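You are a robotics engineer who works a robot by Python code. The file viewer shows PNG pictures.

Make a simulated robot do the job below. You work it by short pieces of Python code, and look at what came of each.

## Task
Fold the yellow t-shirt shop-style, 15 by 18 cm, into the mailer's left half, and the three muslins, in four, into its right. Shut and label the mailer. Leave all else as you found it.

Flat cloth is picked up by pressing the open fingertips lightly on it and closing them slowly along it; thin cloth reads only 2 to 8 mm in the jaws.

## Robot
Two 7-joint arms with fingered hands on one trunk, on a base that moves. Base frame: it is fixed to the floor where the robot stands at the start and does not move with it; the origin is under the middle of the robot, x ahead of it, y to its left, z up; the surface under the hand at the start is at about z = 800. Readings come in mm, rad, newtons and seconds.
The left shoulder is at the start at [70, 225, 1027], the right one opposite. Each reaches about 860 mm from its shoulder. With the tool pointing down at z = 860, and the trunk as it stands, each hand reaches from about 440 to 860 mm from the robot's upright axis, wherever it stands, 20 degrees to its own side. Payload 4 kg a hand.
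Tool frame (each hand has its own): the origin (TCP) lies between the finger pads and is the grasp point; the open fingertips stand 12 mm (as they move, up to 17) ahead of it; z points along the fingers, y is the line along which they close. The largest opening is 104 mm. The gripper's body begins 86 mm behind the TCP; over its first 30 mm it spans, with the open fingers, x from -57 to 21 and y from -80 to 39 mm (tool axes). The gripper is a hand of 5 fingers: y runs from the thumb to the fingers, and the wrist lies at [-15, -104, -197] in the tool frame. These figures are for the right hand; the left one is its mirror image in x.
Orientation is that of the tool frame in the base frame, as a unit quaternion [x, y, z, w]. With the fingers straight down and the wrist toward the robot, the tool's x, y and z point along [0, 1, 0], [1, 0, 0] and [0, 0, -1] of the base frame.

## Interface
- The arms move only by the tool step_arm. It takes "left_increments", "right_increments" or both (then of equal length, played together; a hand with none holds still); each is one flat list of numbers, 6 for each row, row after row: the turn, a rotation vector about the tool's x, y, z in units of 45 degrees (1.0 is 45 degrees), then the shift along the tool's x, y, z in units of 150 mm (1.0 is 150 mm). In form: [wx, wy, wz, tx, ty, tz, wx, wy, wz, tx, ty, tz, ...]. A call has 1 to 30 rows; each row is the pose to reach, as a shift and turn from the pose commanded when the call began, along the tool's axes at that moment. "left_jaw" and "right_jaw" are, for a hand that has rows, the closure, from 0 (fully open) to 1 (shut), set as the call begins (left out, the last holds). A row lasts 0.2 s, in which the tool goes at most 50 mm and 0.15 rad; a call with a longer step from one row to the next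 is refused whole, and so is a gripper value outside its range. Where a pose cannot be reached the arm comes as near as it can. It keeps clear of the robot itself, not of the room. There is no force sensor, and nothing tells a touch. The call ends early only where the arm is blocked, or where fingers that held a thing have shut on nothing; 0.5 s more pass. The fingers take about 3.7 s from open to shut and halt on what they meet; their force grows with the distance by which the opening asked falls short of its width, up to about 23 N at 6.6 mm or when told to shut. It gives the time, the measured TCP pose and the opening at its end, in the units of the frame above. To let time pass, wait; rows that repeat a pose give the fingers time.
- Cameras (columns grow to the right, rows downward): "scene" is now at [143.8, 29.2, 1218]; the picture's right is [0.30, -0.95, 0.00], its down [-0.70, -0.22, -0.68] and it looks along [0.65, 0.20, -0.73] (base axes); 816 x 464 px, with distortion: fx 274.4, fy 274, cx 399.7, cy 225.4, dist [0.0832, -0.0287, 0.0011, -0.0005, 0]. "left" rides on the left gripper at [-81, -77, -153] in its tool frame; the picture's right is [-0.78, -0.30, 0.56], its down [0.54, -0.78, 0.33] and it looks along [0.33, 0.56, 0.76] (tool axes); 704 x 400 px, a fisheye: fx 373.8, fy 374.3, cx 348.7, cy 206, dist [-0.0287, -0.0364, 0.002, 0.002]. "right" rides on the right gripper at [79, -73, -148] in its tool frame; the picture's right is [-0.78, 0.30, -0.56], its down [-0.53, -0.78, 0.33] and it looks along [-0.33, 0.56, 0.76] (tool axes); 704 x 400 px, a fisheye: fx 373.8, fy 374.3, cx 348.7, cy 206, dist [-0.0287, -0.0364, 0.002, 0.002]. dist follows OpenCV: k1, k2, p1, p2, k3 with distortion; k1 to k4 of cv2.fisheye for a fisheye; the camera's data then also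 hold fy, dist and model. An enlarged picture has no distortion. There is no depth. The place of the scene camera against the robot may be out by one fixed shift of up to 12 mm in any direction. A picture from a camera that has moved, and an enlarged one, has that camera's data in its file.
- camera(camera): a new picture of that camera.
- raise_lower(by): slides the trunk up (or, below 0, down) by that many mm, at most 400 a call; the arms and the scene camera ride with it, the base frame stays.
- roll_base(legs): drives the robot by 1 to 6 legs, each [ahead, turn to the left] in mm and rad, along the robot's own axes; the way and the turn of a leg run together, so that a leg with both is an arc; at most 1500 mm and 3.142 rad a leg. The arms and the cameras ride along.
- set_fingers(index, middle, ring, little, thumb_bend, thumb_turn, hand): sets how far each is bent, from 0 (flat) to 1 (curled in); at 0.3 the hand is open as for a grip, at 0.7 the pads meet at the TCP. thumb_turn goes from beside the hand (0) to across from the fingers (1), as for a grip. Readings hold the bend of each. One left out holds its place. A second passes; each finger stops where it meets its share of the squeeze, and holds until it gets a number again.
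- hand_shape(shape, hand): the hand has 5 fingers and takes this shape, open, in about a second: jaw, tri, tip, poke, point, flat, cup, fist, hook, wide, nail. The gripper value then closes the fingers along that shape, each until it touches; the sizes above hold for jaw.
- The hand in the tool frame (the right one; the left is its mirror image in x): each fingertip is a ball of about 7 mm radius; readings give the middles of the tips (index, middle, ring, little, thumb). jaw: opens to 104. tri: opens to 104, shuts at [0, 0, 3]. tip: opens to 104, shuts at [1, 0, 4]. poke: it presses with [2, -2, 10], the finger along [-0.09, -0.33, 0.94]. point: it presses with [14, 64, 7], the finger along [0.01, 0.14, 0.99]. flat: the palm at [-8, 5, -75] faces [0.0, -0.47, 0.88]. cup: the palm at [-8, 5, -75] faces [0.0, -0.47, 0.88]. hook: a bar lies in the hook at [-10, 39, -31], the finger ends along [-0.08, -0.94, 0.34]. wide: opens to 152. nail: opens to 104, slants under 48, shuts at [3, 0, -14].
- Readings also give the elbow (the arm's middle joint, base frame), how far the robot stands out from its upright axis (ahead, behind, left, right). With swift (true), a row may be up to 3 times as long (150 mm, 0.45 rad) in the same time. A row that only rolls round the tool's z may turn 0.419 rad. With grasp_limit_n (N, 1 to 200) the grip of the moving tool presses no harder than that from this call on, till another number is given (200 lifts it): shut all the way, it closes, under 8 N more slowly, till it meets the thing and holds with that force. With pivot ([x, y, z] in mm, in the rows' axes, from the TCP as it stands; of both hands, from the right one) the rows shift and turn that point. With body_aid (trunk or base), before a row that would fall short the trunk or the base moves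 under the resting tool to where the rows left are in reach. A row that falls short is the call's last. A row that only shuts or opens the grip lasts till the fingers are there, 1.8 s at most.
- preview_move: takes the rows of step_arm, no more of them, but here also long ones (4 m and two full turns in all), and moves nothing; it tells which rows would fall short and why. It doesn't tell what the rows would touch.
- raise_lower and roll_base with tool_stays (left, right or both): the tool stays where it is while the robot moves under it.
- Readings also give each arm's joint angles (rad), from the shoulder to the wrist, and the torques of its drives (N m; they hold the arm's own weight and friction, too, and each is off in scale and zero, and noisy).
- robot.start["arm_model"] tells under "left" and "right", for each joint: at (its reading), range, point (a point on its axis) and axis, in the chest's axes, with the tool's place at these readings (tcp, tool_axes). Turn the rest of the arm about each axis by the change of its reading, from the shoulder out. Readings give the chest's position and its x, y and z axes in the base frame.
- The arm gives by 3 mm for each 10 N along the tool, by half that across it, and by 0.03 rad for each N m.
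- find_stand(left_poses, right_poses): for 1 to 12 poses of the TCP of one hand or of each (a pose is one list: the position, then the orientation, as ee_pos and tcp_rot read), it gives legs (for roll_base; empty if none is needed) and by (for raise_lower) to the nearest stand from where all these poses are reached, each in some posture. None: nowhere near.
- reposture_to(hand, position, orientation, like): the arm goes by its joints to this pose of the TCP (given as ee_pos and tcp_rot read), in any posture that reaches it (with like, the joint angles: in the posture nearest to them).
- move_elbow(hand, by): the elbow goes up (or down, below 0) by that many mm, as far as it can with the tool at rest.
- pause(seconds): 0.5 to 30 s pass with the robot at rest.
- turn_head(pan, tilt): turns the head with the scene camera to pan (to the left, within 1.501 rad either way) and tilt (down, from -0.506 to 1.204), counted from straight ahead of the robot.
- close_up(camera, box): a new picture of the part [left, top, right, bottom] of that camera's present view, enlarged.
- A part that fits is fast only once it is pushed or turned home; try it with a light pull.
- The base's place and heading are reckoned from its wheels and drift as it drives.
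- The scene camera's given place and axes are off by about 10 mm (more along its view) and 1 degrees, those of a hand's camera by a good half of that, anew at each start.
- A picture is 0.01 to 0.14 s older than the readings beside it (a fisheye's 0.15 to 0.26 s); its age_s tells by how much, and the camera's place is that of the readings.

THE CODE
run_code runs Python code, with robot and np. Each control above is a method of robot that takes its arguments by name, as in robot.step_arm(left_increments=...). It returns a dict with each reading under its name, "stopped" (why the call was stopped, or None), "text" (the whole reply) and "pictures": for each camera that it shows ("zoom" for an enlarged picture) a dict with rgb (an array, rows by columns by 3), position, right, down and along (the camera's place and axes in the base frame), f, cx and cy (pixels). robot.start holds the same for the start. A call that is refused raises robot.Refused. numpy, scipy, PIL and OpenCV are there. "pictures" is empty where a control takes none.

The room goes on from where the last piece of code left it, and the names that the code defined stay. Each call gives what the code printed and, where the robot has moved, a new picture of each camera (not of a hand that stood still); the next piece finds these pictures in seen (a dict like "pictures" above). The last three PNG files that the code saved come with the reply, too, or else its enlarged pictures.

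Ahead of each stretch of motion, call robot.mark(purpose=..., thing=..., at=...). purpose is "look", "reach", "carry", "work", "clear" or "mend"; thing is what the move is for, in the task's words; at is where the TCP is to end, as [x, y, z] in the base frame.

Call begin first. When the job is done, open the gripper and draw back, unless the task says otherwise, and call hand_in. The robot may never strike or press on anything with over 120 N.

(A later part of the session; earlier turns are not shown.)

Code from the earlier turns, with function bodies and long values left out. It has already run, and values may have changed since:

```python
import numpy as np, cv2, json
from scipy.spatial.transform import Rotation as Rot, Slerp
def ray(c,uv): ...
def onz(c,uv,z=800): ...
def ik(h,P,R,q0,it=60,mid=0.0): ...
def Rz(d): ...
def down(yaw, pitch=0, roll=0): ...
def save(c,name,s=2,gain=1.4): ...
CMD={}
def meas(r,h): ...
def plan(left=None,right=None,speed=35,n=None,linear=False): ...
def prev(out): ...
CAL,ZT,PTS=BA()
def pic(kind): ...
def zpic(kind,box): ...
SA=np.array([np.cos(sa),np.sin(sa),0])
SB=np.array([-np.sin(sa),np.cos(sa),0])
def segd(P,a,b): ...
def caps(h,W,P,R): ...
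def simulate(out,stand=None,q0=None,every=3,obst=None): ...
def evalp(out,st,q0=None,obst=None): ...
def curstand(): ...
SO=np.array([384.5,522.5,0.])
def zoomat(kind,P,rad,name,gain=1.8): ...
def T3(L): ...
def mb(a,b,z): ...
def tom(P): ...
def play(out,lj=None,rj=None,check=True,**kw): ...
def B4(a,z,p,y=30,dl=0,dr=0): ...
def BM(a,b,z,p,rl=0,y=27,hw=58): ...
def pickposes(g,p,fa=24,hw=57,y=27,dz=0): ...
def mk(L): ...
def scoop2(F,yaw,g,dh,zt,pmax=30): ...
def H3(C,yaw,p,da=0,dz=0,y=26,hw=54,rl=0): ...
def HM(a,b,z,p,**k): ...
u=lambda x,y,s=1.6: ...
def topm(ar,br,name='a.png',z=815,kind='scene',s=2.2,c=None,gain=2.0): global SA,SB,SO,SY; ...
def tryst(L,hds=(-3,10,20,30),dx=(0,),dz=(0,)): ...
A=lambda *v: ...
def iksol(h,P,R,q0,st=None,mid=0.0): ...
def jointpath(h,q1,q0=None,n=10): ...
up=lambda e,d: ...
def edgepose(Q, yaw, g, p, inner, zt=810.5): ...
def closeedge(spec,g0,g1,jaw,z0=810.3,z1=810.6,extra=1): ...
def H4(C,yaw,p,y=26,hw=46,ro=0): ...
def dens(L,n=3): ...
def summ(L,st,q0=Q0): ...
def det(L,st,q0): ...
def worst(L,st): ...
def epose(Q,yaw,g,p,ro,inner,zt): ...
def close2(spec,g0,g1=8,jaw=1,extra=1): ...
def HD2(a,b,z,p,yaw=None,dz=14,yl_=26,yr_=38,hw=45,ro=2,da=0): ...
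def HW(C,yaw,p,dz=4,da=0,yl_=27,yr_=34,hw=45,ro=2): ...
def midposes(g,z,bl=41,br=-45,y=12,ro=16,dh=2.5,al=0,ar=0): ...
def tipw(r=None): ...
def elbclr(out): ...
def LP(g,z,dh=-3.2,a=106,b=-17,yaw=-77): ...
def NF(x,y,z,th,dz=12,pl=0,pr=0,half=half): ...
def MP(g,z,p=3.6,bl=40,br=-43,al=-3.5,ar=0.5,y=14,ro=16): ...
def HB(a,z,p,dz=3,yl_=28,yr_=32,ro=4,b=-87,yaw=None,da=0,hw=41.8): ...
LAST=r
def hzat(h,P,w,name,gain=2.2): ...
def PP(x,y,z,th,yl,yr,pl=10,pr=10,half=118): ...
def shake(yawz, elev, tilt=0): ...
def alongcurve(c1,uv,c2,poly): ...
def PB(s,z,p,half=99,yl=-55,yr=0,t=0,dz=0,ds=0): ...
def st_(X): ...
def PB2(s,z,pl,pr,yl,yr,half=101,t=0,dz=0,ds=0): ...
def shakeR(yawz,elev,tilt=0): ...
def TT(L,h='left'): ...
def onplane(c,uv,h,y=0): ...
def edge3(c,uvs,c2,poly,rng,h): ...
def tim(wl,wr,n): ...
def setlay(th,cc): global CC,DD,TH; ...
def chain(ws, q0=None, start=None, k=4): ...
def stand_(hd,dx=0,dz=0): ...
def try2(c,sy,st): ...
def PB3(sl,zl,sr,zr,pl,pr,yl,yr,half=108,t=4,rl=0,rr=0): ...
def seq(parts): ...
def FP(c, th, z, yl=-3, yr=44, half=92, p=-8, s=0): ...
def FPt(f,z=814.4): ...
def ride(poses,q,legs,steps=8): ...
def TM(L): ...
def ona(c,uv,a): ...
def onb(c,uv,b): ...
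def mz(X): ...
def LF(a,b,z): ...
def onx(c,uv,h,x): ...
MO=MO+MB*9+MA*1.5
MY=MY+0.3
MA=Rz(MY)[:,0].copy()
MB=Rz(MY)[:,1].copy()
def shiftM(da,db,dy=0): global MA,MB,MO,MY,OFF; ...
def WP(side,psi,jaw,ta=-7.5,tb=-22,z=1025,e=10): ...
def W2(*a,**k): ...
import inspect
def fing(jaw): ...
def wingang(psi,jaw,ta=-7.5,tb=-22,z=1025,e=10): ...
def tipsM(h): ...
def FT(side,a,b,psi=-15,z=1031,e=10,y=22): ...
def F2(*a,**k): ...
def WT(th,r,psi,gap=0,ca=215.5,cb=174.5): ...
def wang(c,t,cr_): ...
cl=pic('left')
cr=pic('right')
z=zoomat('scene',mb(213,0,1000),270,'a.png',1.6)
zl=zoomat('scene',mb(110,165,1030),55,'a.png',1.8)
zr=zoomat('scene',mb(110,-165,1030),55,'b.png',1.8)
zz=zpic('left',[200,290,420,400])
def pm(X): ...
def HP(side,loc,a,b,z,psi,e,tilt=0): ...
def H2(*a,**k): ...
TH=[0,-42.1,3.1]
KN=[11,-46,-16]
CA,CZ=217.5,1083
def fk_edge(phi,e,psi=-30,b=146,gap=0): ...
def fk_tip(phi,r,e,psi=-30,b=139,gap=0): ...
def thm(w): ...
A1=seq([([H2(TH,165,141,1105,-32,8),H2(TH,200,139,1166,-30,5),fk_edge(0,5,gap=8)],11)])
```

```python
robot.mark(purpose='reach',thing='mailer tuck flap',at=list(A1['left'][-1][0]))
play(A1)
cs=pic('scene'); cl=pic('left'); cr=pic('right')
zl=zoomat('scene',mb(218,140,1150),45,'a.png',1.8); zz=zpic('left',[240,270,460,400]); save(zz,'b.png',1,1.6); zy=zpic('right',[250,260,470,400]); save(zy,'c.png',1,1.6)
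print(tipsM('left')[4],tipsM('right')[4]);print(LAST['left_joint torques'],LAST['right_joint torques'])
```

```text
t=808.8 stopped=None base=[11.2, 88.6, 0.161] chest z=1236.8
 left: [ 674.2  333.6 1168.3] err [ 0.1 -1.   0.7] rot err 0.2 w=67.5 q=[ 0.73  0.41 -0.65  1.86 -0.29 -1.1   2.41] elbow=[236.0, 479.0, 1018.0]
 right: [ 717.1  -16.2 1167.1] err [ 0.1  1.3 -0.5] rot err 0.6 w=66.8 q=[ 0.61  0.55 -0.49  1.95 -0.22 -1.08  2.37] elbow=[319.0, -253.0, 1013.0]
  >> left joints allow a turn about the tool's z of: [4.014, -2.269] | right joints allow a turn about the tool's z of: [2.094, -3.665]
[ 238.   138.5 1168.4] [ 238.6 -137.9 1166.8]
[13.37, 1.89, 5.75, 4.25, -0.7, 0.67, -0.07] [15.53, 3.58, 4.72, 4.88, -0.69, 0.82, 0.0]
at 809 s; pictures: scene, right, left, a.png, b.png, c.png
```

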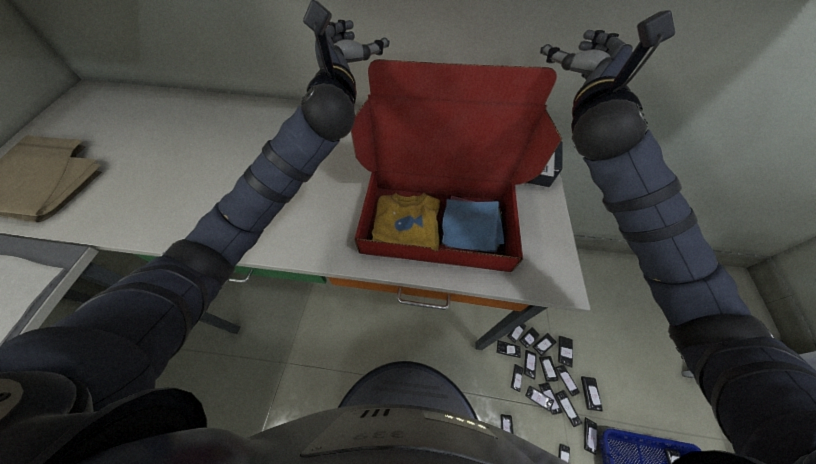

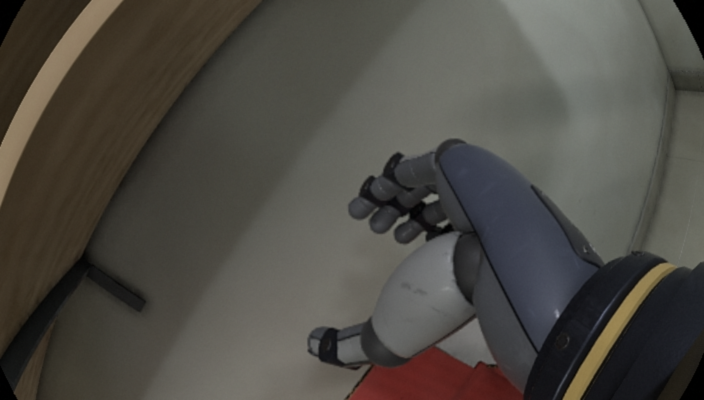

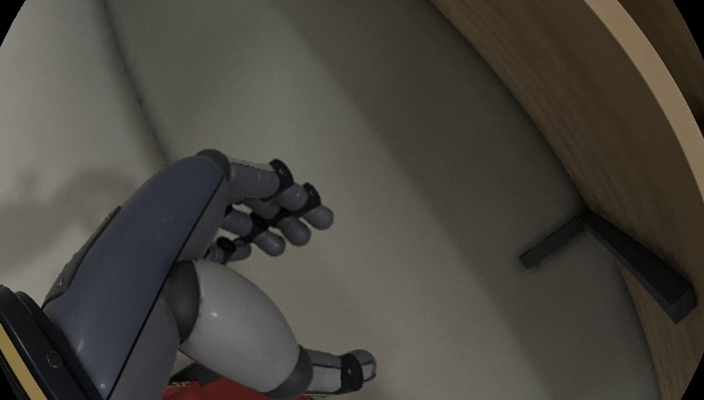

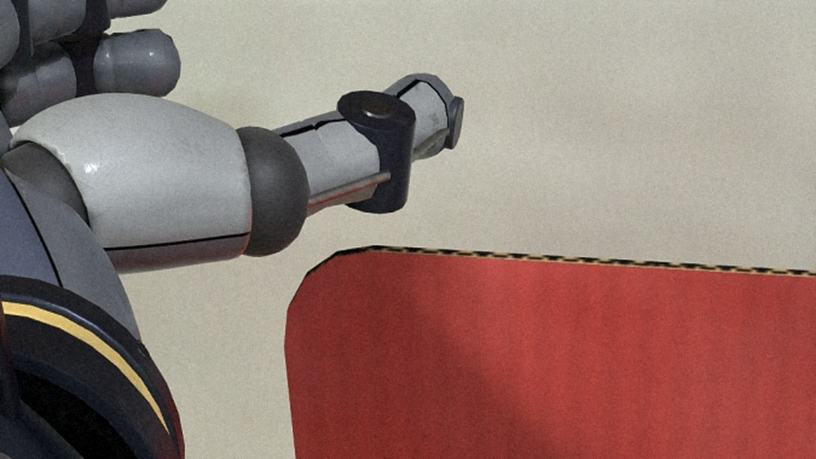

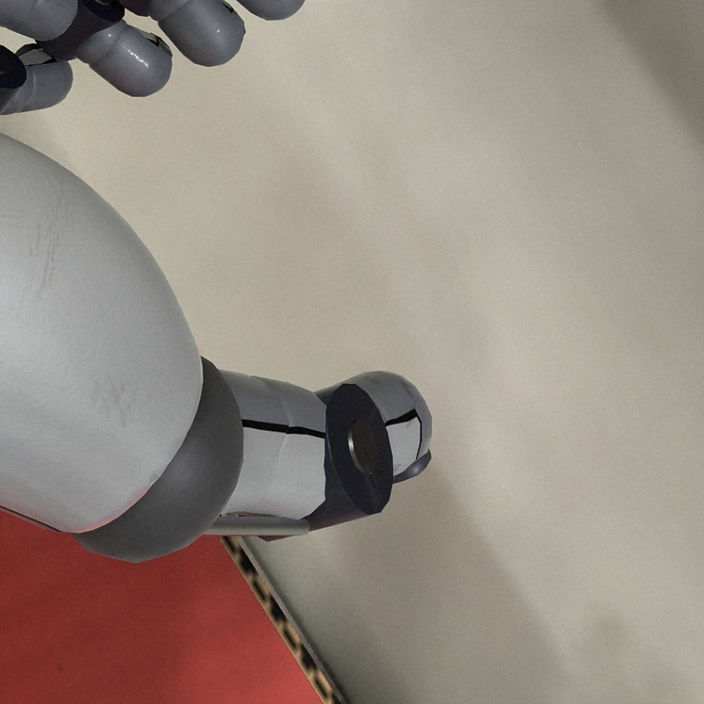

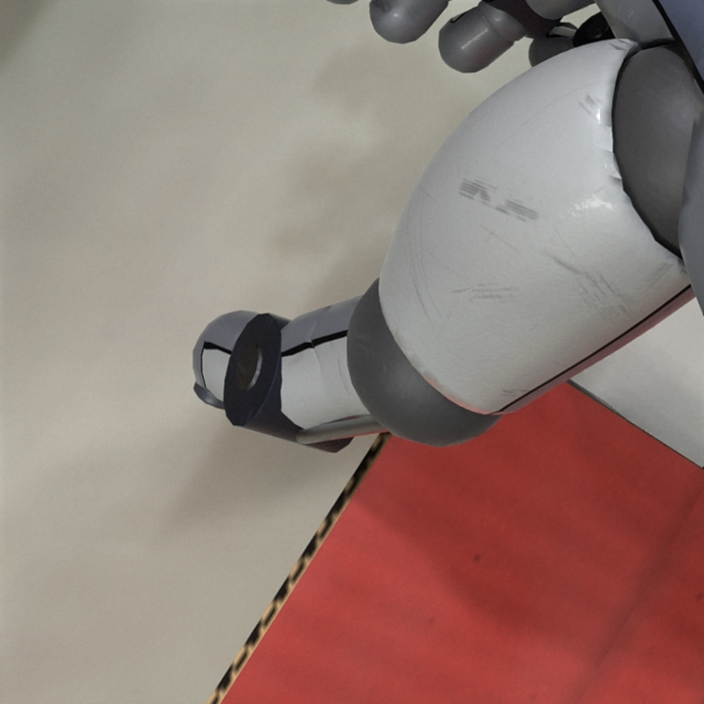

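```python
def sh(w,da=0,dz=0,db=0): return tuple((p+MA*da+MB*db*s+[0,0,dz],R) for (p,R),s in zip(w,(1,-1)))
A2=seq([([sh(fk_edge(0,5,b=141),5,3),sh(fk_edge(0,5,b=140),3,-.5),sh(fk_edge(0,5,b=140),-2,-3.5),sh(fk_edge(15,5,b=140),0,-3.5),sh(fk_edge(30,5,b=140),0,-3.5),sh(fk_edge(48,5,b=140),0,-3.5)],13)])
robot.mark(purpose='work',thing='mailer tuck flap',at=list(A2['left'][-1][0]))
play(A2)
cs=pic('scene'); cl=pic('left'); cr=pic('right')
zl=zoomat('scene',mb(180,140,1120),55,'a.png',1.8); zz=zpic('left',[240,270,460,400]); save(zz,'b.png',1,1.6); zy=zpic('right',[250,260,470,400]); save(zy,'c.png',1,1.6)
print(tipsM('left')[4],tipsM('right')[4]);print(LAST['left_joint torques'],LAST['right_joint torques'],LAST['left_fingertips'][4],LAST['right_fingertips'][4])
```

```text
t=811.9 stopped=None base=[11.2, 88.6, 0.161] chest z=1236.6
 left: [ 618.1  321.1 1146.4] err [-6.8 -1.5 11.4] rot err 1.4 w=67.9 q=[ 0.58  0.45 -0.65  2.04 -0.36 -1.16  2.44] elbow=[199.0, 483.0, 992.0]
 right: [ 659.6  -17.5 1146.2] err [-6.7  0.2 11.2] rot err 1.3 w=66.5 q=[ 0.46  0.58 -0.49  2.12 -0.29 -1.13  2.43] elbow=[283.0, -269.0, 994.0]
  >> left joints allow a turn about the tool's z of: [4.014, -2.094] | right joints allow a turn about the tool's z of: [1.92, -3.665]
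[ 180.8  132.1 1151.5] [ 182.  -133.  1151.9]
[4.3, 5.53, 0.06, -1.06, 0.8, -1.2, -1.53] [4.11, 5.16, -0.93, -1.57, 1.06, -1.02, -1.16] [-4.4, -42.8, 3.1] [5.1, -41.4, 3.1]
at 812 s; pictures: scene, right, left, a.png, b.png, c.png
```

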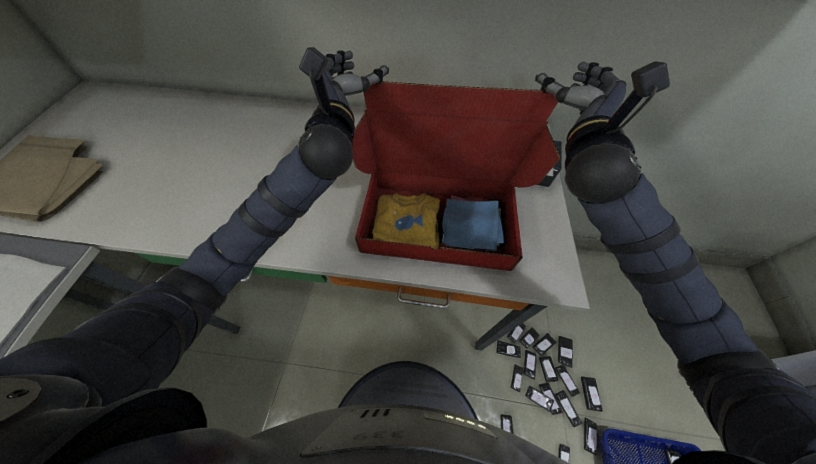

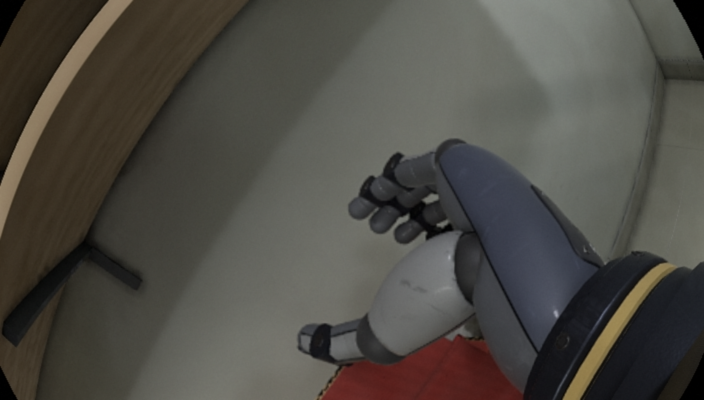

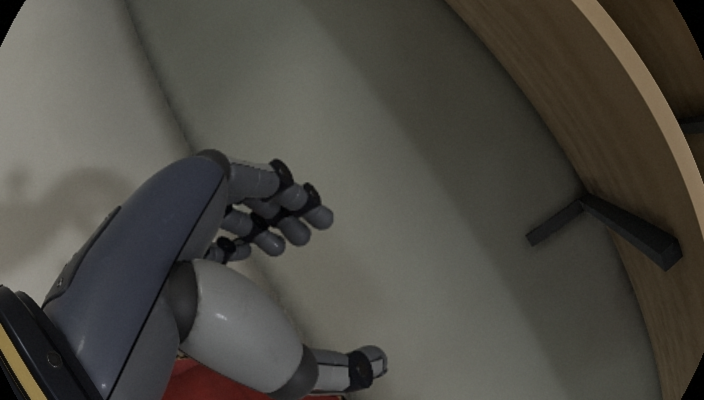

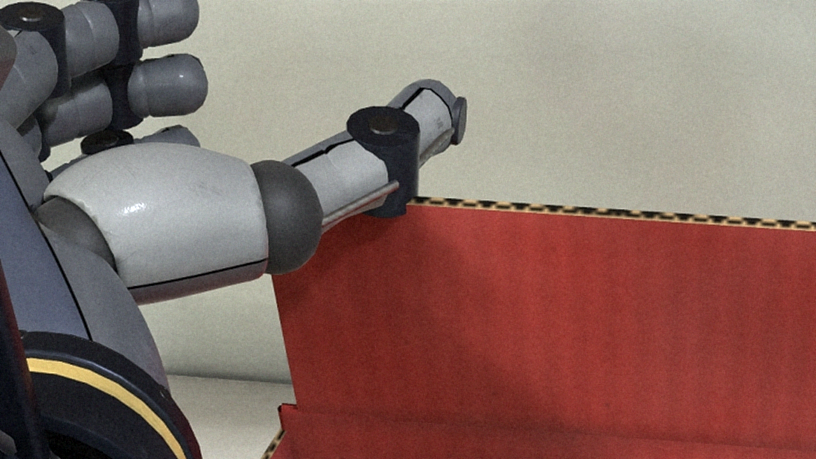

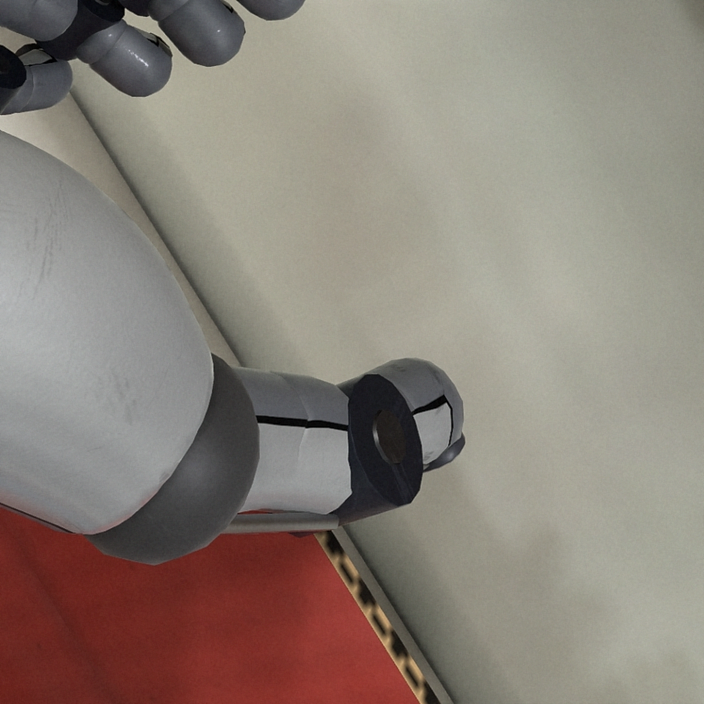

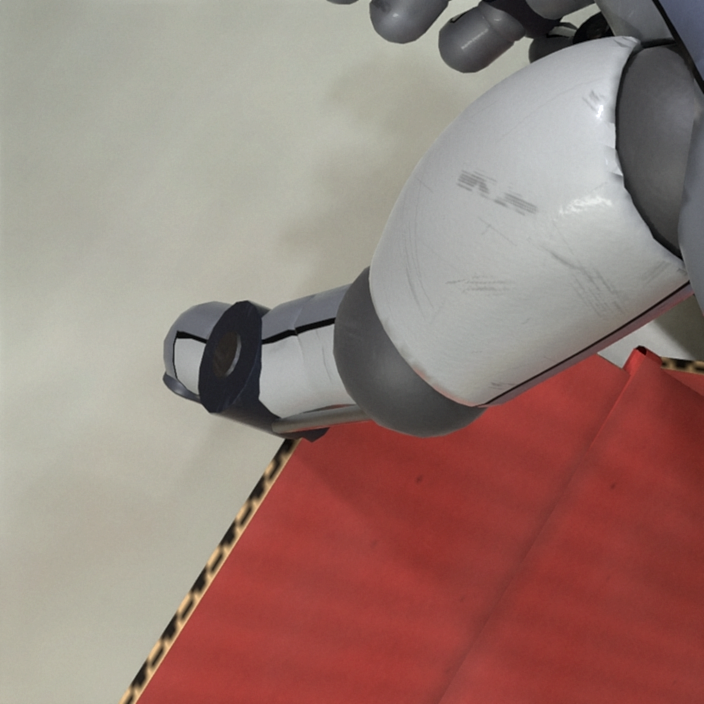

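```python
zr=zoomat('scene',mb(180,-140,1120),55,'d.png',1.8)
print(pm(onb(zl,(283,405),174.2)))
for nm,c,uv in (('L',zl,(283,405)),('R',zy,(637,348))):
    v=ray(c,uv)[0]; p=np.array(c['position']); t=np.arange(80,800,.2); X=p+t[:,None]*v; rr=np.hypot(tom(X)[:,0]-214.5,X[:,2]-872); i=np.where(np.diff(np.sign(rr-211)))[0][0]; print(nm,pm(X[i]))
for nm,c,uv in (('L',zl,(600,210)),('Lh',zz,(375,610)),('R',zy,(215,565))):
    for a_ in (150,155,160,165,170): print(nm,pm(ona(c,uv,a_)),end=' ')
    print()
```

```text
[ 173.2  174.2 1077.9]
L [ 172.   173.8 1078.8]
R [ 171.1 -172.8 1078.7]
L [ 150.    87.6 1150.6] L [ 155.    88.1 1147.6] L [ 160.    88.7 1144.7] L [ 165.    89.3 1141.7] L [ 170.    89.9 1138.7] 
Lh [ 150.   123.2 1151.4] Lh [ 155.   120.6 1147. ] Lh [ 160.   117.9 1142.7] Lh [ 165.   115.3 1138.4] Lh [ 170.   112.6 1134. ] 
R [ 150.  -116.8 1150.8] R [ 155.  -114.3 1147.1] R [ 160.  -111.9 1143.5] R [ 165.  -109.4 1139.8] R [ 170.  -107.  1136.1]
at 812 s; pictures: d.png
```

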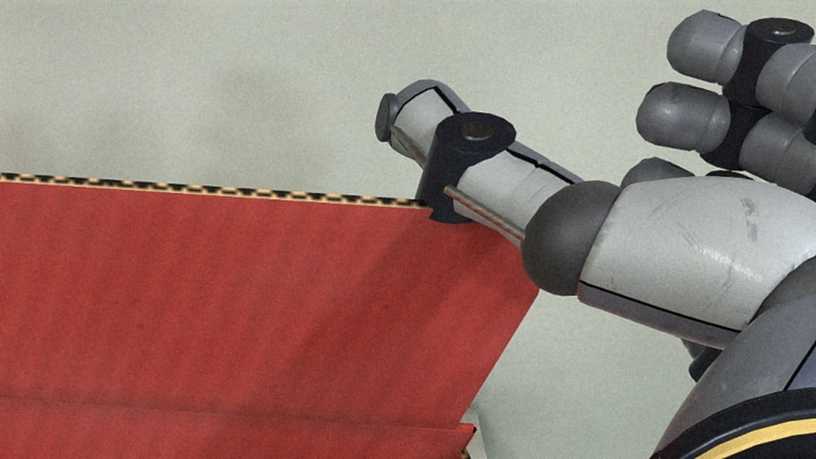

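```python
L0=CMD['left']; R0=CMD['right']
up=lambda w,dz,da=0:(w[0]+[0,0,dz]+MA*da,w[1])
wl=[up(L0,26,-4),HP('left',TH,146,143,1158,-26,5),HP('left',TH,132,151,1105,-19,6),HP('left',TH,146,155,1058,-15,8),HP('left',TH,165,155,1050,-15,8)]
o1=plan(left=wl,n=13); keep=CMD['left']; CMD['left']=o1['left'][-1]; o2=plan(left=[HP('left',TH,186,155,1052,-15,8)],n=5); CMD['left']=keep
out={'left':o1['left']+o2['left']}
out['right']=[up(R0,8*min(1,(i+1)/2),-3*min(1,(i+1)/2)) for i in range(len(out['left']))]
print([pm(p+R@np.array(TH)) for p,R in out['left']][:8])
robot.mark(purpose='work',thing='mailer tuck flap',at=list(out['left'][-1][0]))
play(out)
cs=pic('scene'); cl=pic('left'); cr=pic('right')
z=zoomat('scene',mb(200,0,1050),250,'a.png',1.6); zr=zoomat('scene',mb(180,-140,1120),55,'b.png',1.8); zy=zpic('right',[250,260,470,400]); save(zy,'c.png',1,1.6)
print(tipsM('left')[4],tipsM('right')[4]);print(LAST['left_joint torques'],LAST['right_joint torques'],LAST['left_fingertips'][4],LAST['right_fingertips'][4])
```

```text
[array([ 187.8,  133.2, 1139.9]), array([ 186.5,  133.1, 1154. ]), array([ 180.9,  133.9, 1160.7]), array([ 161.6,  138.5, 1159.7]), array([ 145.5,  143.2, 1157.8]), array([ 138.1,  146.1, 1146.7]), array([ 133. ,  148.7, 1126.3]), array([ 131.9,  150.9, 1105.7])]
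t=815.9 stopped=None base=[11.2, 88.6, 0.161] chest z=1236.0
 left: [ 609.6  344.5 1052.6] err [ 0.  -1.5  0.2] rot err 0.2 w=67.9 q=[ 0.45  0.37 -0.74  1.92 -0.71 -1.31  2.62] elbow=[173.0, 455.0, 962.0]
 right: [ 663.2  -16.6 1143. ] err [-0.1  1.4 -0. ] rot err 0.4 w=68.6 q=[ 0.46  0.58 -0.49  2.13 -0.31 -1.14  2.42] elbow=[282.0, -269.0, 993.0]
  >> left joints allow a turn about the tool's z of: [4.189, -1.745] | right joints allow a turn about the tool's z of: [1.92, -3.665]
[ 186.6  154.9 1052.1] [ 184.9 -132.  1143.3]
[11.4, 0.96, 5.06, 4.77, -0.92, 0.55, 0.03] [12.22, 4.66, 4.13, 4.55, -0.67, 0.71, -0.04] [0.1, -40.6, 3.5] [0.3, -42.1, 3.0]
at 816 s; pictures: scene, right, left, a.png, b.png, c.png
```

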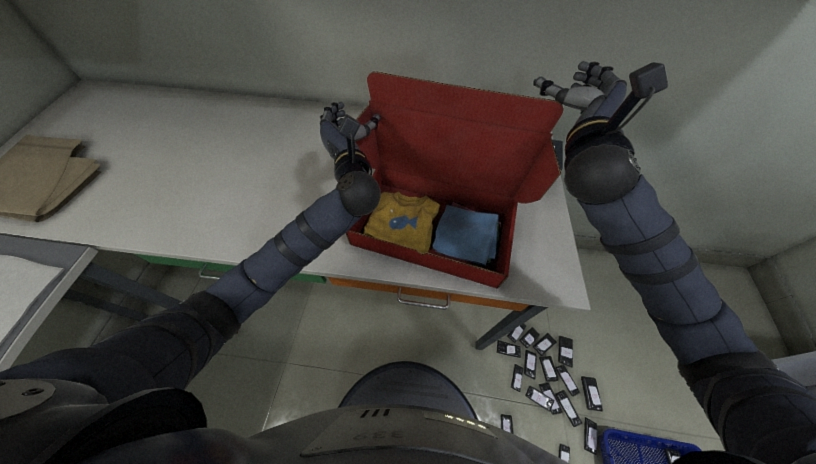

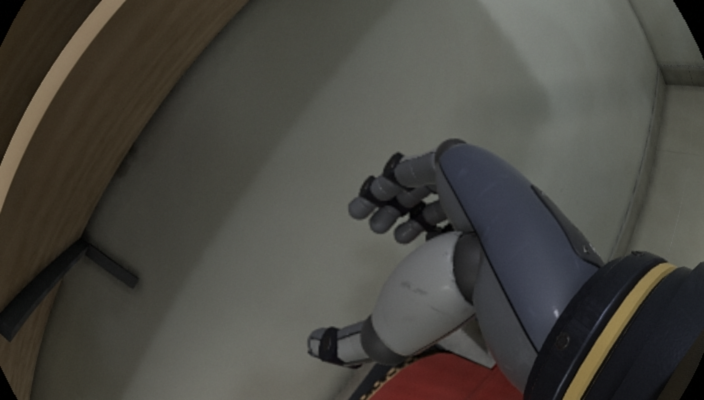

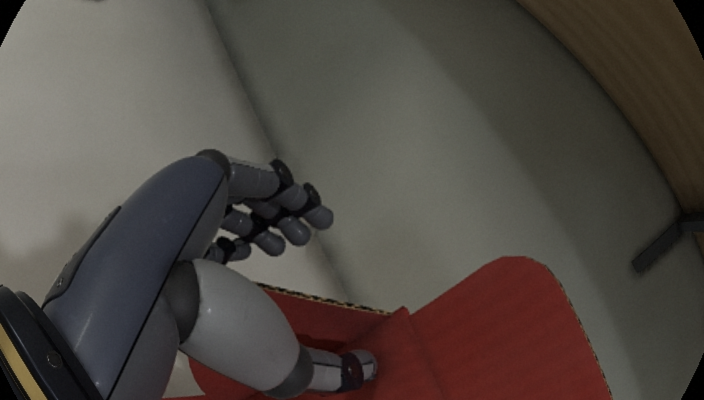

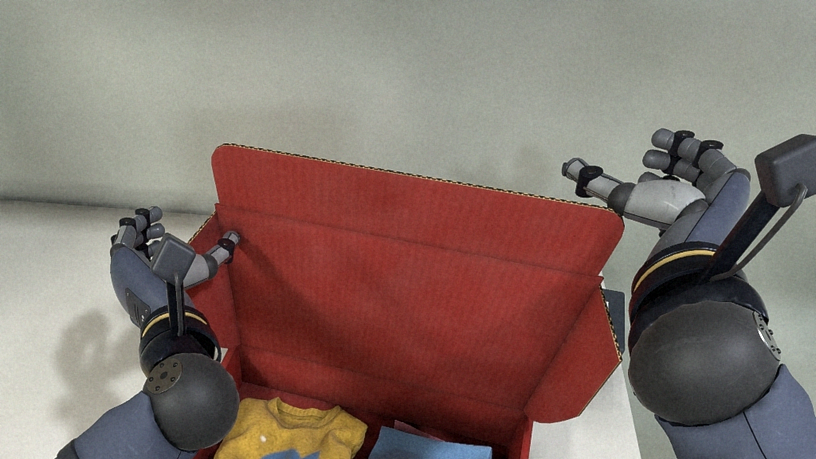

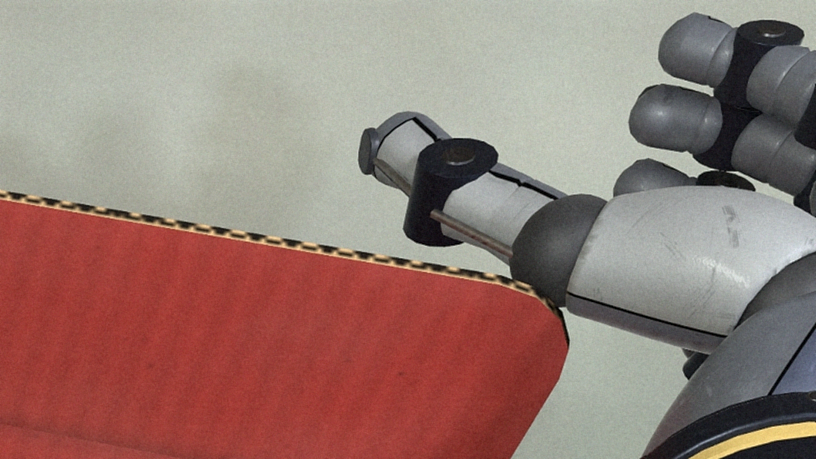

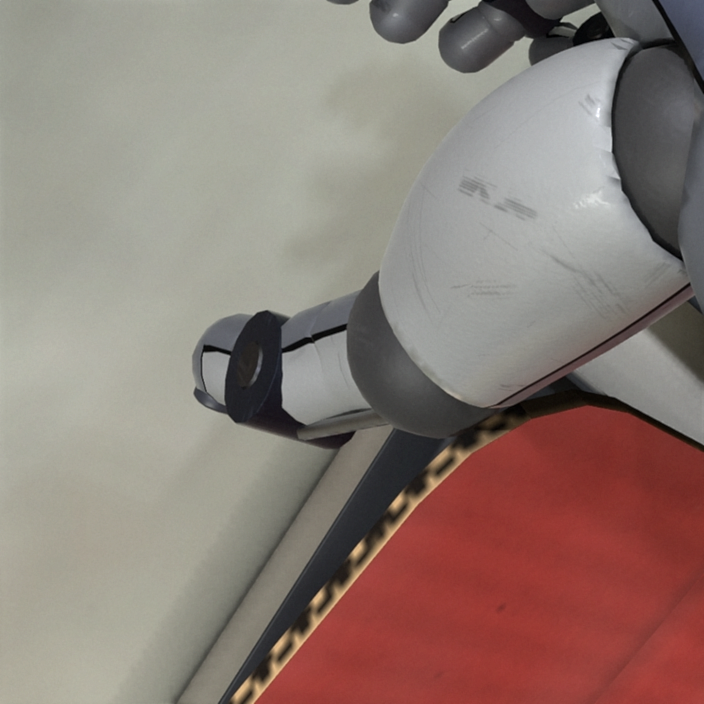

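```python
zb=zoomat('scene',mb(90,0,850),215,'a.png',1.9)
z1=zoomat('scene',mb(20,185,860),60,'b.png',1.9); z2=zoomat('scene',mb(-20,-170,860),60,'c.png',1.9)
```

```text
at 816 s; pictures: a.png, b.png, c.png
```

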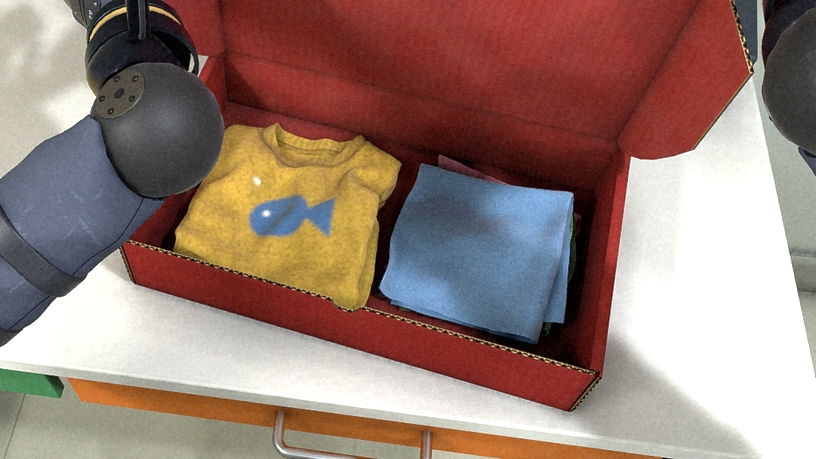

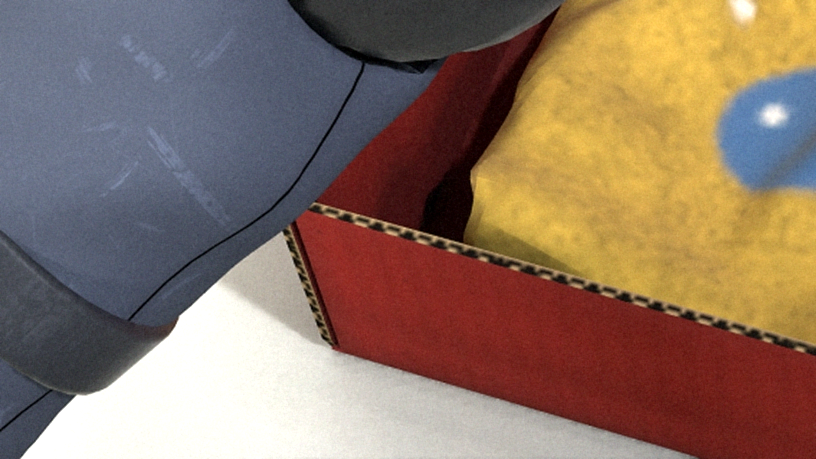

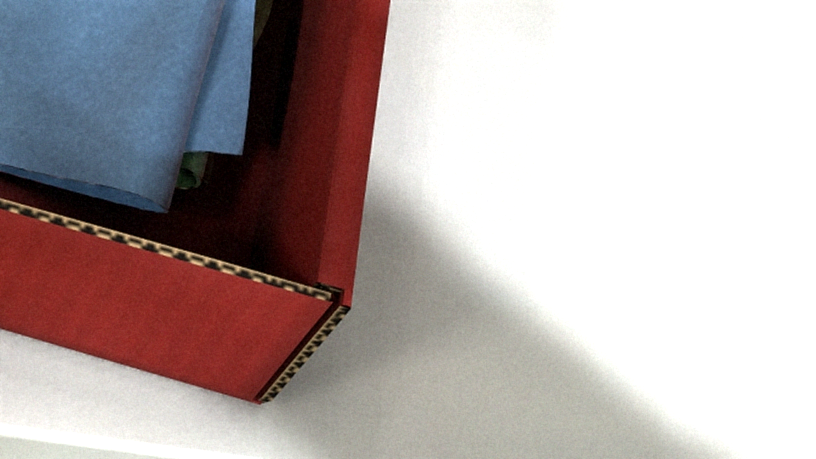

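```python
obs=[(z2,(352,306),872,(0,-185.5)),(z2,(260,403),800,(0,-185.5)),(z1,(333,348),800,(0,185.5)),(zb,(630,156),872,(213,-185.5)),(zb,(208,57),872,(213,185.5)),(z1,(283,229),872,(0,185.5))]
X=np.array([tom(onz(c,uv,zz)).ravel() for c,uv,zz,m in obs]); Mo=np.array([m for *_,m in obs],float); print(X.round(1))
def fit2(Mo,X):
    a=Mo-Mo.mean(0); b=X-X.mean(0); th=np.arctan2((a[:,0]*b[:,1]-a[:,1]*b[:,0]).sum(),(a*b).sum()); R2=np.array([[np.cos(th),-np.sin(th)],[np.sin(th),np.cos(th)]]); t=X.mean(0)-R2@Mo.mean(0); return t,np.degrees(th),(X-(Mo@R2.T+t)).round(1)
print(fit2(Mo[:5],X[:5]))
for nm,c,uv in (('Lc',z,(216,204)),('Rc',z,(604,277)),('Lc',cl,(406,307))): print(nm,[pm(onz(c,uv,zz)) for zz in (1070,1075,1080)])
print([pm(onz(zb,uv,799.6)) for uv in ((30,360),(400,416),(680,456))])
```

```text
[[ -51.8 -151.1]
 [ -51.6 -148.6]
 [  14.3  211.9]
 [ 146.6 -186.5]
 [ 212.5  178.2]
 [   7.2  209.9]]
(array([-23.415,  32.16 ]), np.float64(-10.043997552112783), array([[ 4. , -0.6],
       [ 4.2,  1.9],
       [ 5.3, -3. ],
       [-7.3,  1.1],
       [-6.2,  0.6]]))
Lc [array([ 213.6,  172.1, 1070. ]), array([ 206.2,  170.1, 1075. ]), array([ 198.9,  168.1, 1080. ])]
Rc [array([ 150.5, -180. , 1070. ]), array([ 144.1, -176.9, 1075. ]), array([ 137.7, -173.8, 1080. ])]
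Lc [array([ 218.,  169., 1070.]), array([ 208.2,  168.5, 1075. ]), array([ 198.4,  168. , 1080. ])]
[array([-64.9, 279.4, 799.6]), array([-72.3, -19.2, 799.6]), array([ -75.7, -228.5,  799.6])]
at 816 s; pictures: none, as the robot has not moved
```

```python
print('old bias',[pm(onz(cs,uv,zz)) for uv,zz in (((522,257.5),872),((515,270),800),((355,234),872),((359,251),800))])
print('now',[pm(onz(cs,uv,zz)) for uv,zz in (((509,273),872),((503,287),800),((350,245),800))])
shiftM(-18.7,31,-10.15); print(MO,MY)
o=TM([('Lc',[(cl,(406,307)),(z,(216,204))])])
def onrad(c,uv,rad=211,ha=214.5):
    v=ray(c,uv)[0]; p=np.array(c['position']); t=np.arange(80,900,.2); X=p+t[:,None]*v; rr=np.hypot(tom(X)[:,0]-ha,X[:,2]-872); i=np.where(np.diff(np.sign(rr-rad)))[0][0]; return pm(X[i])
print(onrad(z,(216,204)),onrad(z,(604,277)),onrad(cl,(406,307)))
print([onrad(z,uv,278) for uv in ((235,145),(400,172),(600,207))],onrad(zy,(330,590),278),onrad(cl,(590,345),278))
print(tipsM('left'),tipsM('right'))
topm((-30,240),(-215,215),'a.png',z=822,gain=2.2)
```

```text
old bias [array([  -3.4, -182.6,  872. ]), array([  -0.2, -191.9,  800. ]), array([  7.3, 187.6, 872. ]), array([  0.1, 186.8, 800. ])]
now [array([ -43.2, -152.9,  872. ]), array([ -46.5, -161.6,  800. ]), array([ 13.9, 213.2, 800. ])]
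[418.474 156.08    0.   ] -3.21527272402703
Lc mb [190.1 173.3] z 1079.8 xy [618. 318.] [0.1 0.1]
[ 188.1  172.4 1081.4] [ 188.1 -173.5 1081.4] [ 187.2  172.5 1081.3]
[array([ 176.4,  143.6, 1147.5]), array([ 177.4,    6.5, 1147.5]), array([ 176. , -143.1, 1147.3])] [ 175.6 -131.8 1147.4] [ 173.3  119.3 1147. ]
[[ 188.7  239.3 1058.4]
 [ 184.9  238.  1041.4]
 [ 180.1  240.9 1026. ]
 [ 166.1  243.5 1012.8]
 [ 180.2  158.1 1052.1]] [[ 284.2 -186.7 1148.3]
 [ 283.  -187.9 1131.1]
 [ 279.5 -192.6 1115.7]
 [ 269.  -202.1 1102.2]
 [ 229.1 -124.6 1143.3]]
Traceback (most recent call last):
  File "code392", line 10, in <module>
    topm((-30,240),(-215,215),'a.png',z=822,gain=2.2)
    ~~~~^^^^^^^^^^^^^^^^^^^^^^^^^^^^^^^^^^^^^^^^^^^^^
  File "code119", line 9, in topm
    try: topab(ar,br,name,kind=kind,z=z,s=s,gain=gain,c=c)
         ~~~~~^^^^^^^^^^^^^^^^^^^^^^^^^^^^^^^^^^^^^^^^^^^^
  File "code29", line 6, in topab
    if c is None: c=zat(kind,[sh(a,b,z) for a in ar for b in br])
                              ~~^^^^^^^
  File "code387", line 1, in sh
    def sh(w,da=0,dz=0,db=0): return tuple((p+MA*da+MB*db*s+[0,0,dz],R) for (p,R),s in zip(w,(1,-1)))
                                                                                       ~~~^^^^^^^^^^
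TypeError: 'int' object is not iterable
at 816 s; pictures: none, as the robot has not moved
```

```python
shf=sh
def sh(a,b,z): return SO+a*SA+b*SB+[0,0,z]
topm((-30,240),(-215,215),'a.png',z=822,gain=2.2)
zoomat('scene',mb(10,20,840),50,'b.png',2.0); zoomat('scene',mb(290,-230,860),90,'c.png',2.0)
```

```text
at 816 s; pictures: a.png, b.png, c.png
```

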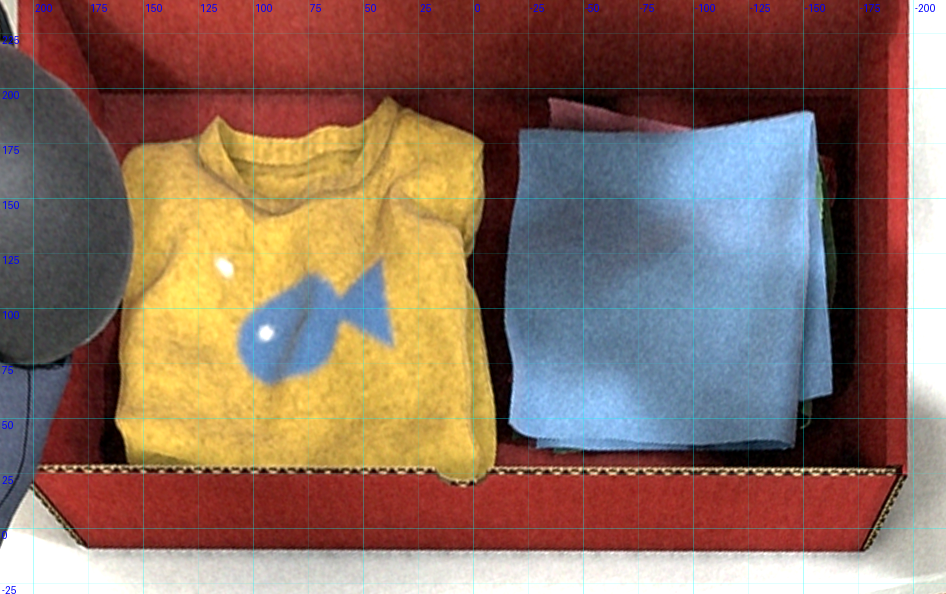

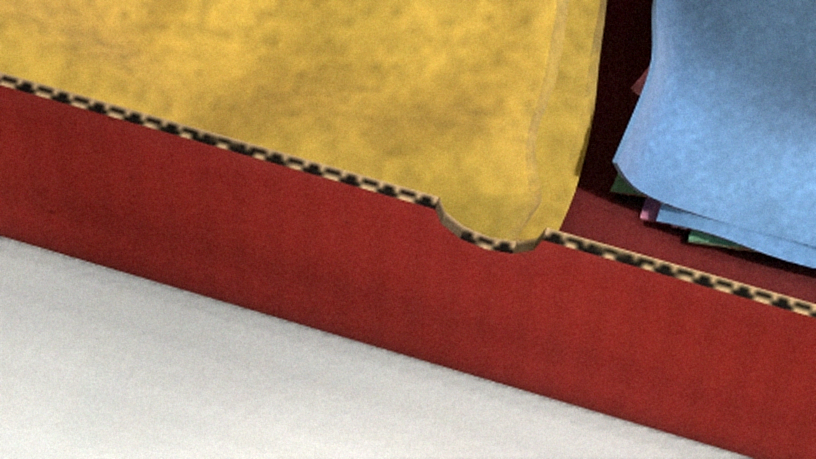

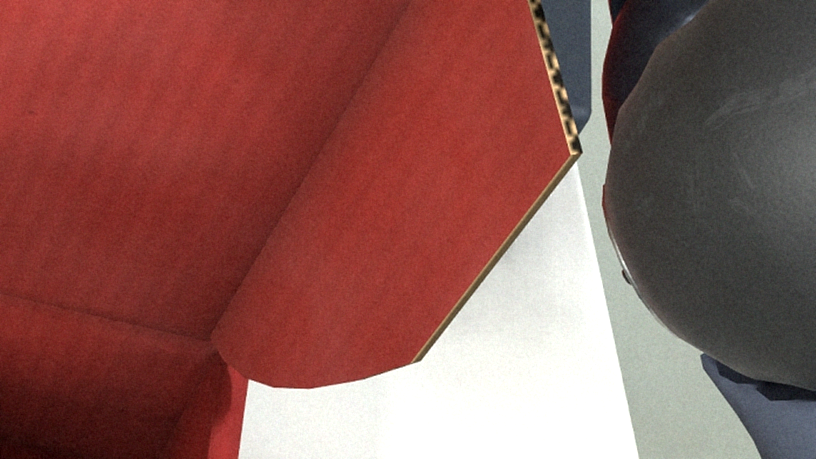

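```python
HA,HZ,LL,FL,WB=214.5,872.,211.,67.,174.3
def LP(s,r,b,th):
    t=np.radians(th); return mb(HA-s*np.sin(t)-r*np.cos(t),b,HZ+s*np.cos(t)-r*np.sin(t))
def toL(X,th):
    t=np.radians(th); ab=tom(X); x=HA-ab[...,0]; zz=X[...,2]-HZ
    return np.stack([x*np.sin(t)+zz*np.cos(t),x*np.cos(t)-zz*np.sin(t),ab[...,1]],-1)
def panels(th,phi,wl,wr=None,st=4):
    wr=wl if wr is None else wr; t=np.radians(th); S=-MA*np.sin(t)+np.array([0,0,np.cos(t)]); Rn=-MA*np.cos(t)-np.array([0,0,np.sin(t)]); O=mb(HA,0,HZ)
    W=lambda s,r,b: O+s[:,None]*S+r[:,None]*Rn+b[:,None]*MB
    g=lambda u,v:[x.ravel() for x in np.meshgrid(u,v)]
    o={}; s,b=g(np.linspace(0,LL,54),np.linspace(-WB,WB,88)); o['lid']=W(s,0*s,b)
    u,b=g(np.linspace(0,FL,18),np.linspace(-168,168,85)); k=np.hypot(np.maximum(u-47,0),np.maximum(abs(b)-148,0))<=20.1; u,b=u[k],b[k]; p=np.radians(phi); o['flap']=W(LL+u*np.cos(p),u*np.sin(p),b)
    s,u=g(np.linspace(5,203,50),np.linspace(0,65,17)); k=(s<=203-21*u/65+.1)&(s>=np.interp(u,[0,20,40,55,65],[5,12,35,65,95])); s,u=s[k],u[k]
    for nm,sg,w in (('wingL',1,wl),('wingR',-1,wr)): p=np.radians(w); o[nm]=W(s,u*np.sin(p),sg*(WB+u*np.cos(p)))
    a,zz=g(np.linspace(0,216,55),np.linspace(802,870.5,18)); o['side']=np.concatenate([MO+a[:,None]*MA+bb*MB+zz[:,None]*[0,0,1] for bb in (184,178,-178,-184)])
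    b,zz=g(np.linspace(-184,184,93),np.linspace(802,870.5,18)); o['front']=MO+1.5*MA+b[:,None]*MB+zz[:,None]*[0,0,1]
    return o
def handcaps(h,P,R,jaw):
    sx=-1 if h=='left' else 1; T=lambda x,y,z: P+R@np.array([x*sx,y,z],float); g=60.2-52*jaw; F=fing(jaw)+[[0,0],[0,0],[.5,0],[1,0]]; o={}
    u=(jaw-.35); tip=T(0,-g,3); ip=T(0,-47+38*u,-18+2*u); mcp=T(0,-43+15*u,-51+4*u); o['thtip']=(tip,tip,7); o['th2']=(ip,tip+(ip-tip)*.35,8); o['th1']=(mcp,ip,9); o['th0']=(mcp,T(0,-15,-93),16)
    for nm,x,dz,dy in (('ind',6,0,0),('mid',-11,0,0),('ring',-27.5,-3.5,.5)):
        Q=[T(x,y+dy,z+dz) for y,z in F]; o[nm+'tip']=(Q[3],Q[3],7); o[nm+'3']=(Q[2],Q[3]+(Q[2]-Q[3])*.4,7.5); o[nm+'2']=(Q[1],Q[2],8.5); o[nm+'1']=(Q[0],Q[1],9.5)
    o['lit']=(T(-43,F[1][0]-3,-50),T(-42.5,F[3][0]+3,-13),8); o['lit1']=(T(-43,24,-84),T(-43,F[1][0]-3,-50),9)
    for i,x in enumerate((5,-17,-40)): o['palm%d'%i]=(T(x,22,-85),T(x,-35,-115),17)
    o['wrist']=(T(-15,-60,-140),T(-15,-104,-197),45); o['cam']=(T(79,-77,-155),T(20,-77,-160),26)
    return o
def clr(h,P,R,jaw,pan,k=3,skip=()):
    L=[]
    for nm,(a,b,rr) in handcaps(h,P,R,jaw).items():
        for pn,O in pan.items():
            if (nm,pn) in skip: continue
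            d=np.linalg.norm(O-a,axis=1).min() if np.allclose(a,b) else segd(O,a,b).min()
            L.append((round(float(d-rr-1.5),1),nm+'-'+pn))
        L.append((round(float(min(a[2],b[2])-rr-ZT),1),nm+'-table'))
    return sorted(L)[:k]
pan=panels(7.2,3,61)
for h in ('left','right'): print(h,clr(h,*meas(LAST,h),.35,pan,4))
```

```text
left [(3.6, 'thtip-lid'), (9.9, 'th2-lid'), (12.8, 'thtip-wingL'), (16.2, 'th2-wingL')]
right [(-6.6, 'th0-flap'), (1.1, 'th1-flap'), (23.4, 'th2-flap'), (32.0, 'palm1-flap')]
at 816 s; pictures: none, as the robot has not moved
```

```python
TH0=7.2
def PP(d,jaw,ds=-20,dr=8.5,b=-60,th=TH0,back=0):
    R=down(MY,90-(d-th)); g=60.2-52*jaw; return (LP(LL+ds,dr,b,th)-R@np.array([0,-g,3.+back]),R)
def IG(side,I,psi,pitch,tilt=0,jaw=0):
    # index tip at I (a,b,z); hand turned in by psi, dipping by pitch; tilt raises the thumb
    s=1 if side=='left' else -1; y=np.array([-np.sin(np.radians(psi))*np.cos(np.radians(tilt)),np.cos(np.radians(psi))*np.cos(np.radians(tilt)),-np.sin(np.radians(tilt))])
    z0=np.array([np.cos(np.radians(psi)),np.sin(np.radians(psi)),0]); dn=np.cross(y,z0); z=z0*np.cos(np.radians(pitch))+dn*np.sin(np.radians(pitch))
    y=y*[1,s,1]; z=z*[1,s,1]; R=Rz(MY)@np.stack([np.cross(y,z),y,z],1)
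    return (mb(I[0],s*I[1],I[2])-R@np.array([-6*s,59.2-52*jaw,3.5]),R)
def WI(th,w,s=175,r=22,gap=0):
    p=np.radians(w); n_=8.5+gap; return pm(LP(s,r*np.sin(p)-n_*np.cos(p),WB+r*np.cos(p)+n_*np.sin(p),th))
LW=IG('left',WI(TH0,61,gap=22),-52,22)
R0=CMD['right']
def mid(w1,w2,t,dp=(0,0,0)): return (w1[0]*(1-t)+w2[0]*t+MA*dp[0]+MB*dp[1]+[0,0,dp[2]],Slerp([0,1],Rot.from_matrix([w1[1],w2[1]]))(t).as_matrix())
pre=PP(50,.2,dr=11,back=78)
wr=[up(R0,28),mid(R0,pre,.3,(-15,0,45)),mid(R0,pre,.7,(-20,0,32)),pre]
L0=CMD['left']; wl=[up(L0,0,-12),mid(L0,LW,.45,(-12,0,0)),mid(L0,LW,.8,(-6,0,0)),LW]
B1=tim(wl,wr,16)
for i in range(0,len(B1['left']),1): print(i,clr('left',*B1['left'][i],max(0,.35-.05*i),pan,2),clr('right',*B1['right'][i],max(.2,.35-.05*i),pan,2))
print(prev(B1)[:60]); r_=evalp(B1,curstand()); print(r_)
for bk in (78,60,40,20,0): print(bk,clr('right',*PP(50,.2,dr=10,back=bk),.2,pan,4))
```

```text
0 [(7.1, 'thtip-lid'), (13.1, 'thtip-wingL')] [(-1.0, 'th0-flap'), (6.1, 'th1-flap')]
1 [(15.9, 'thtip-lid'), (19.7, 'thtip-wingL')] [(14.9, 'th0-flap'), (21.7, 'th1-flap')]
2 [(28.1, 'thtip-lid'), (28.9, 'thtip-wingL')] [(20.7, 'th0-flap'), (26.5, 'th1-flap')]
3 [(32.0, 'mid2-wingL'), (33.1, 'mid1-wingL')] [(25.1, 'th1-flap'), (26.1, 'th2-flap')]
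4 [(31.8, 'mid2-wingL'), (33.2, 'mid1-wingL')] [(21.6, 'th2-flap'), (22.7, 'thtip-flap')]
5 [(32.0, 'mid2-wingL'), (33.4, 'mid1-wingL')] [(16.5, 'thtip-flap'), (18.5, 'th2-flap')]
6 [(32.2, 'mid2-wingL'), (33.5, 'mid1-wingL')] [(14.3, 'thtip-flap'), (18.9, 'th2-flap')]
7 [(32.5, 'mid2-wingL'), (33.5, 'mid1-wingL')] [(17.4, 'thtip-flap'), (23.2, 'th2-flap')]
8 [(31.4, 'mid2-wingL'), (32.4, 'ind2-wingL')] [(23.6, 'thtip-flap'), (29.6, 'th2-flap')]
9 [(30.5, 'mid2-wingL'), (31.2, 'ind2-wingL')] [(30.3, 'thtip-flap'), (36.0, 'th2-flap')]
10 [(29.7, 'ind2-wingL'), (29.7, 'mid2-wingL')] [(35.3, 'thtip-flap'), (40.6, 'th2-flap')]
11 [(28.1, 'ind2-wingL'), (28.4, 'indtip-wingL')] [(39.6, 'thtip-flap'), (44.3, 'th2-flap')]
12 [(26.1, 'indtip-wingL'), (26.4, 'ind3-wingL')] [(44.3, 'thtip-flap'), (44.5, 'ringtip-flap')]
13 [(23.7, 'indtip-wingL'), (24.4, 'ind3-wingL')] [(38.5, 'midtip-flap'), (39.0, 'ringtip-flap')]
14 [(22.4, 'indtip-wingL'), (23.2, 'ind3-wingL')] [(33.6, 'midtip-flap'), (34.0, 'indtip-flap')]
15 [(22.0, 'indtip-wingL'), (22.8, 'ind3-wingL')] [(31.9, 'indtip-flap'), (31.9, 'midtip-flap')]
every row is in reach
left fingertips at the last pose, as n
({'left': [0, (0.4, 4), (-1, 'fing-lid')], 'right': [0, (0.18, 4), (0, 'fing-lid')]}, (150, 'cam-cam'), {'left': array([ 0.388,  0.801, -0.52 ,  2.034,  0.484, -0.653,  1.775]), 'right': array([ 0.818,  0.313, -0.936,  2.241, -0.484, -1.778,  0.92 ])})
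78 [(32.4, 'indtip-flap'), (32.4, 'midtip-flap'), (34.2, 'ringtip-flap'), (34.4, 'mid3-flap')]
60 [(28.6, 'ind3-flap'), (28.6, 'mid3-flap'), (29.3, 'ind2-flap'), (29.3, 'mid2-flap')]
40 [(25.0, 'mid2-flap'), (25.1, 'ind2-flap'), (26.1, 'ring2-flap'), (26.6, 'thtip-flap')]
20 [(14.4, 'thtip-lid'), (14.8, 'thtip-flap'), (18.9, 'th2-flap'), (19.0, 'th2-lid')]
0 [(1.7, 'thtip-lid'), (6.2, 'th2-lid'), (9.3, 'palm2-flap'), (9.4, 'palm0-flap')]
at 816 s; pictures: scene
```

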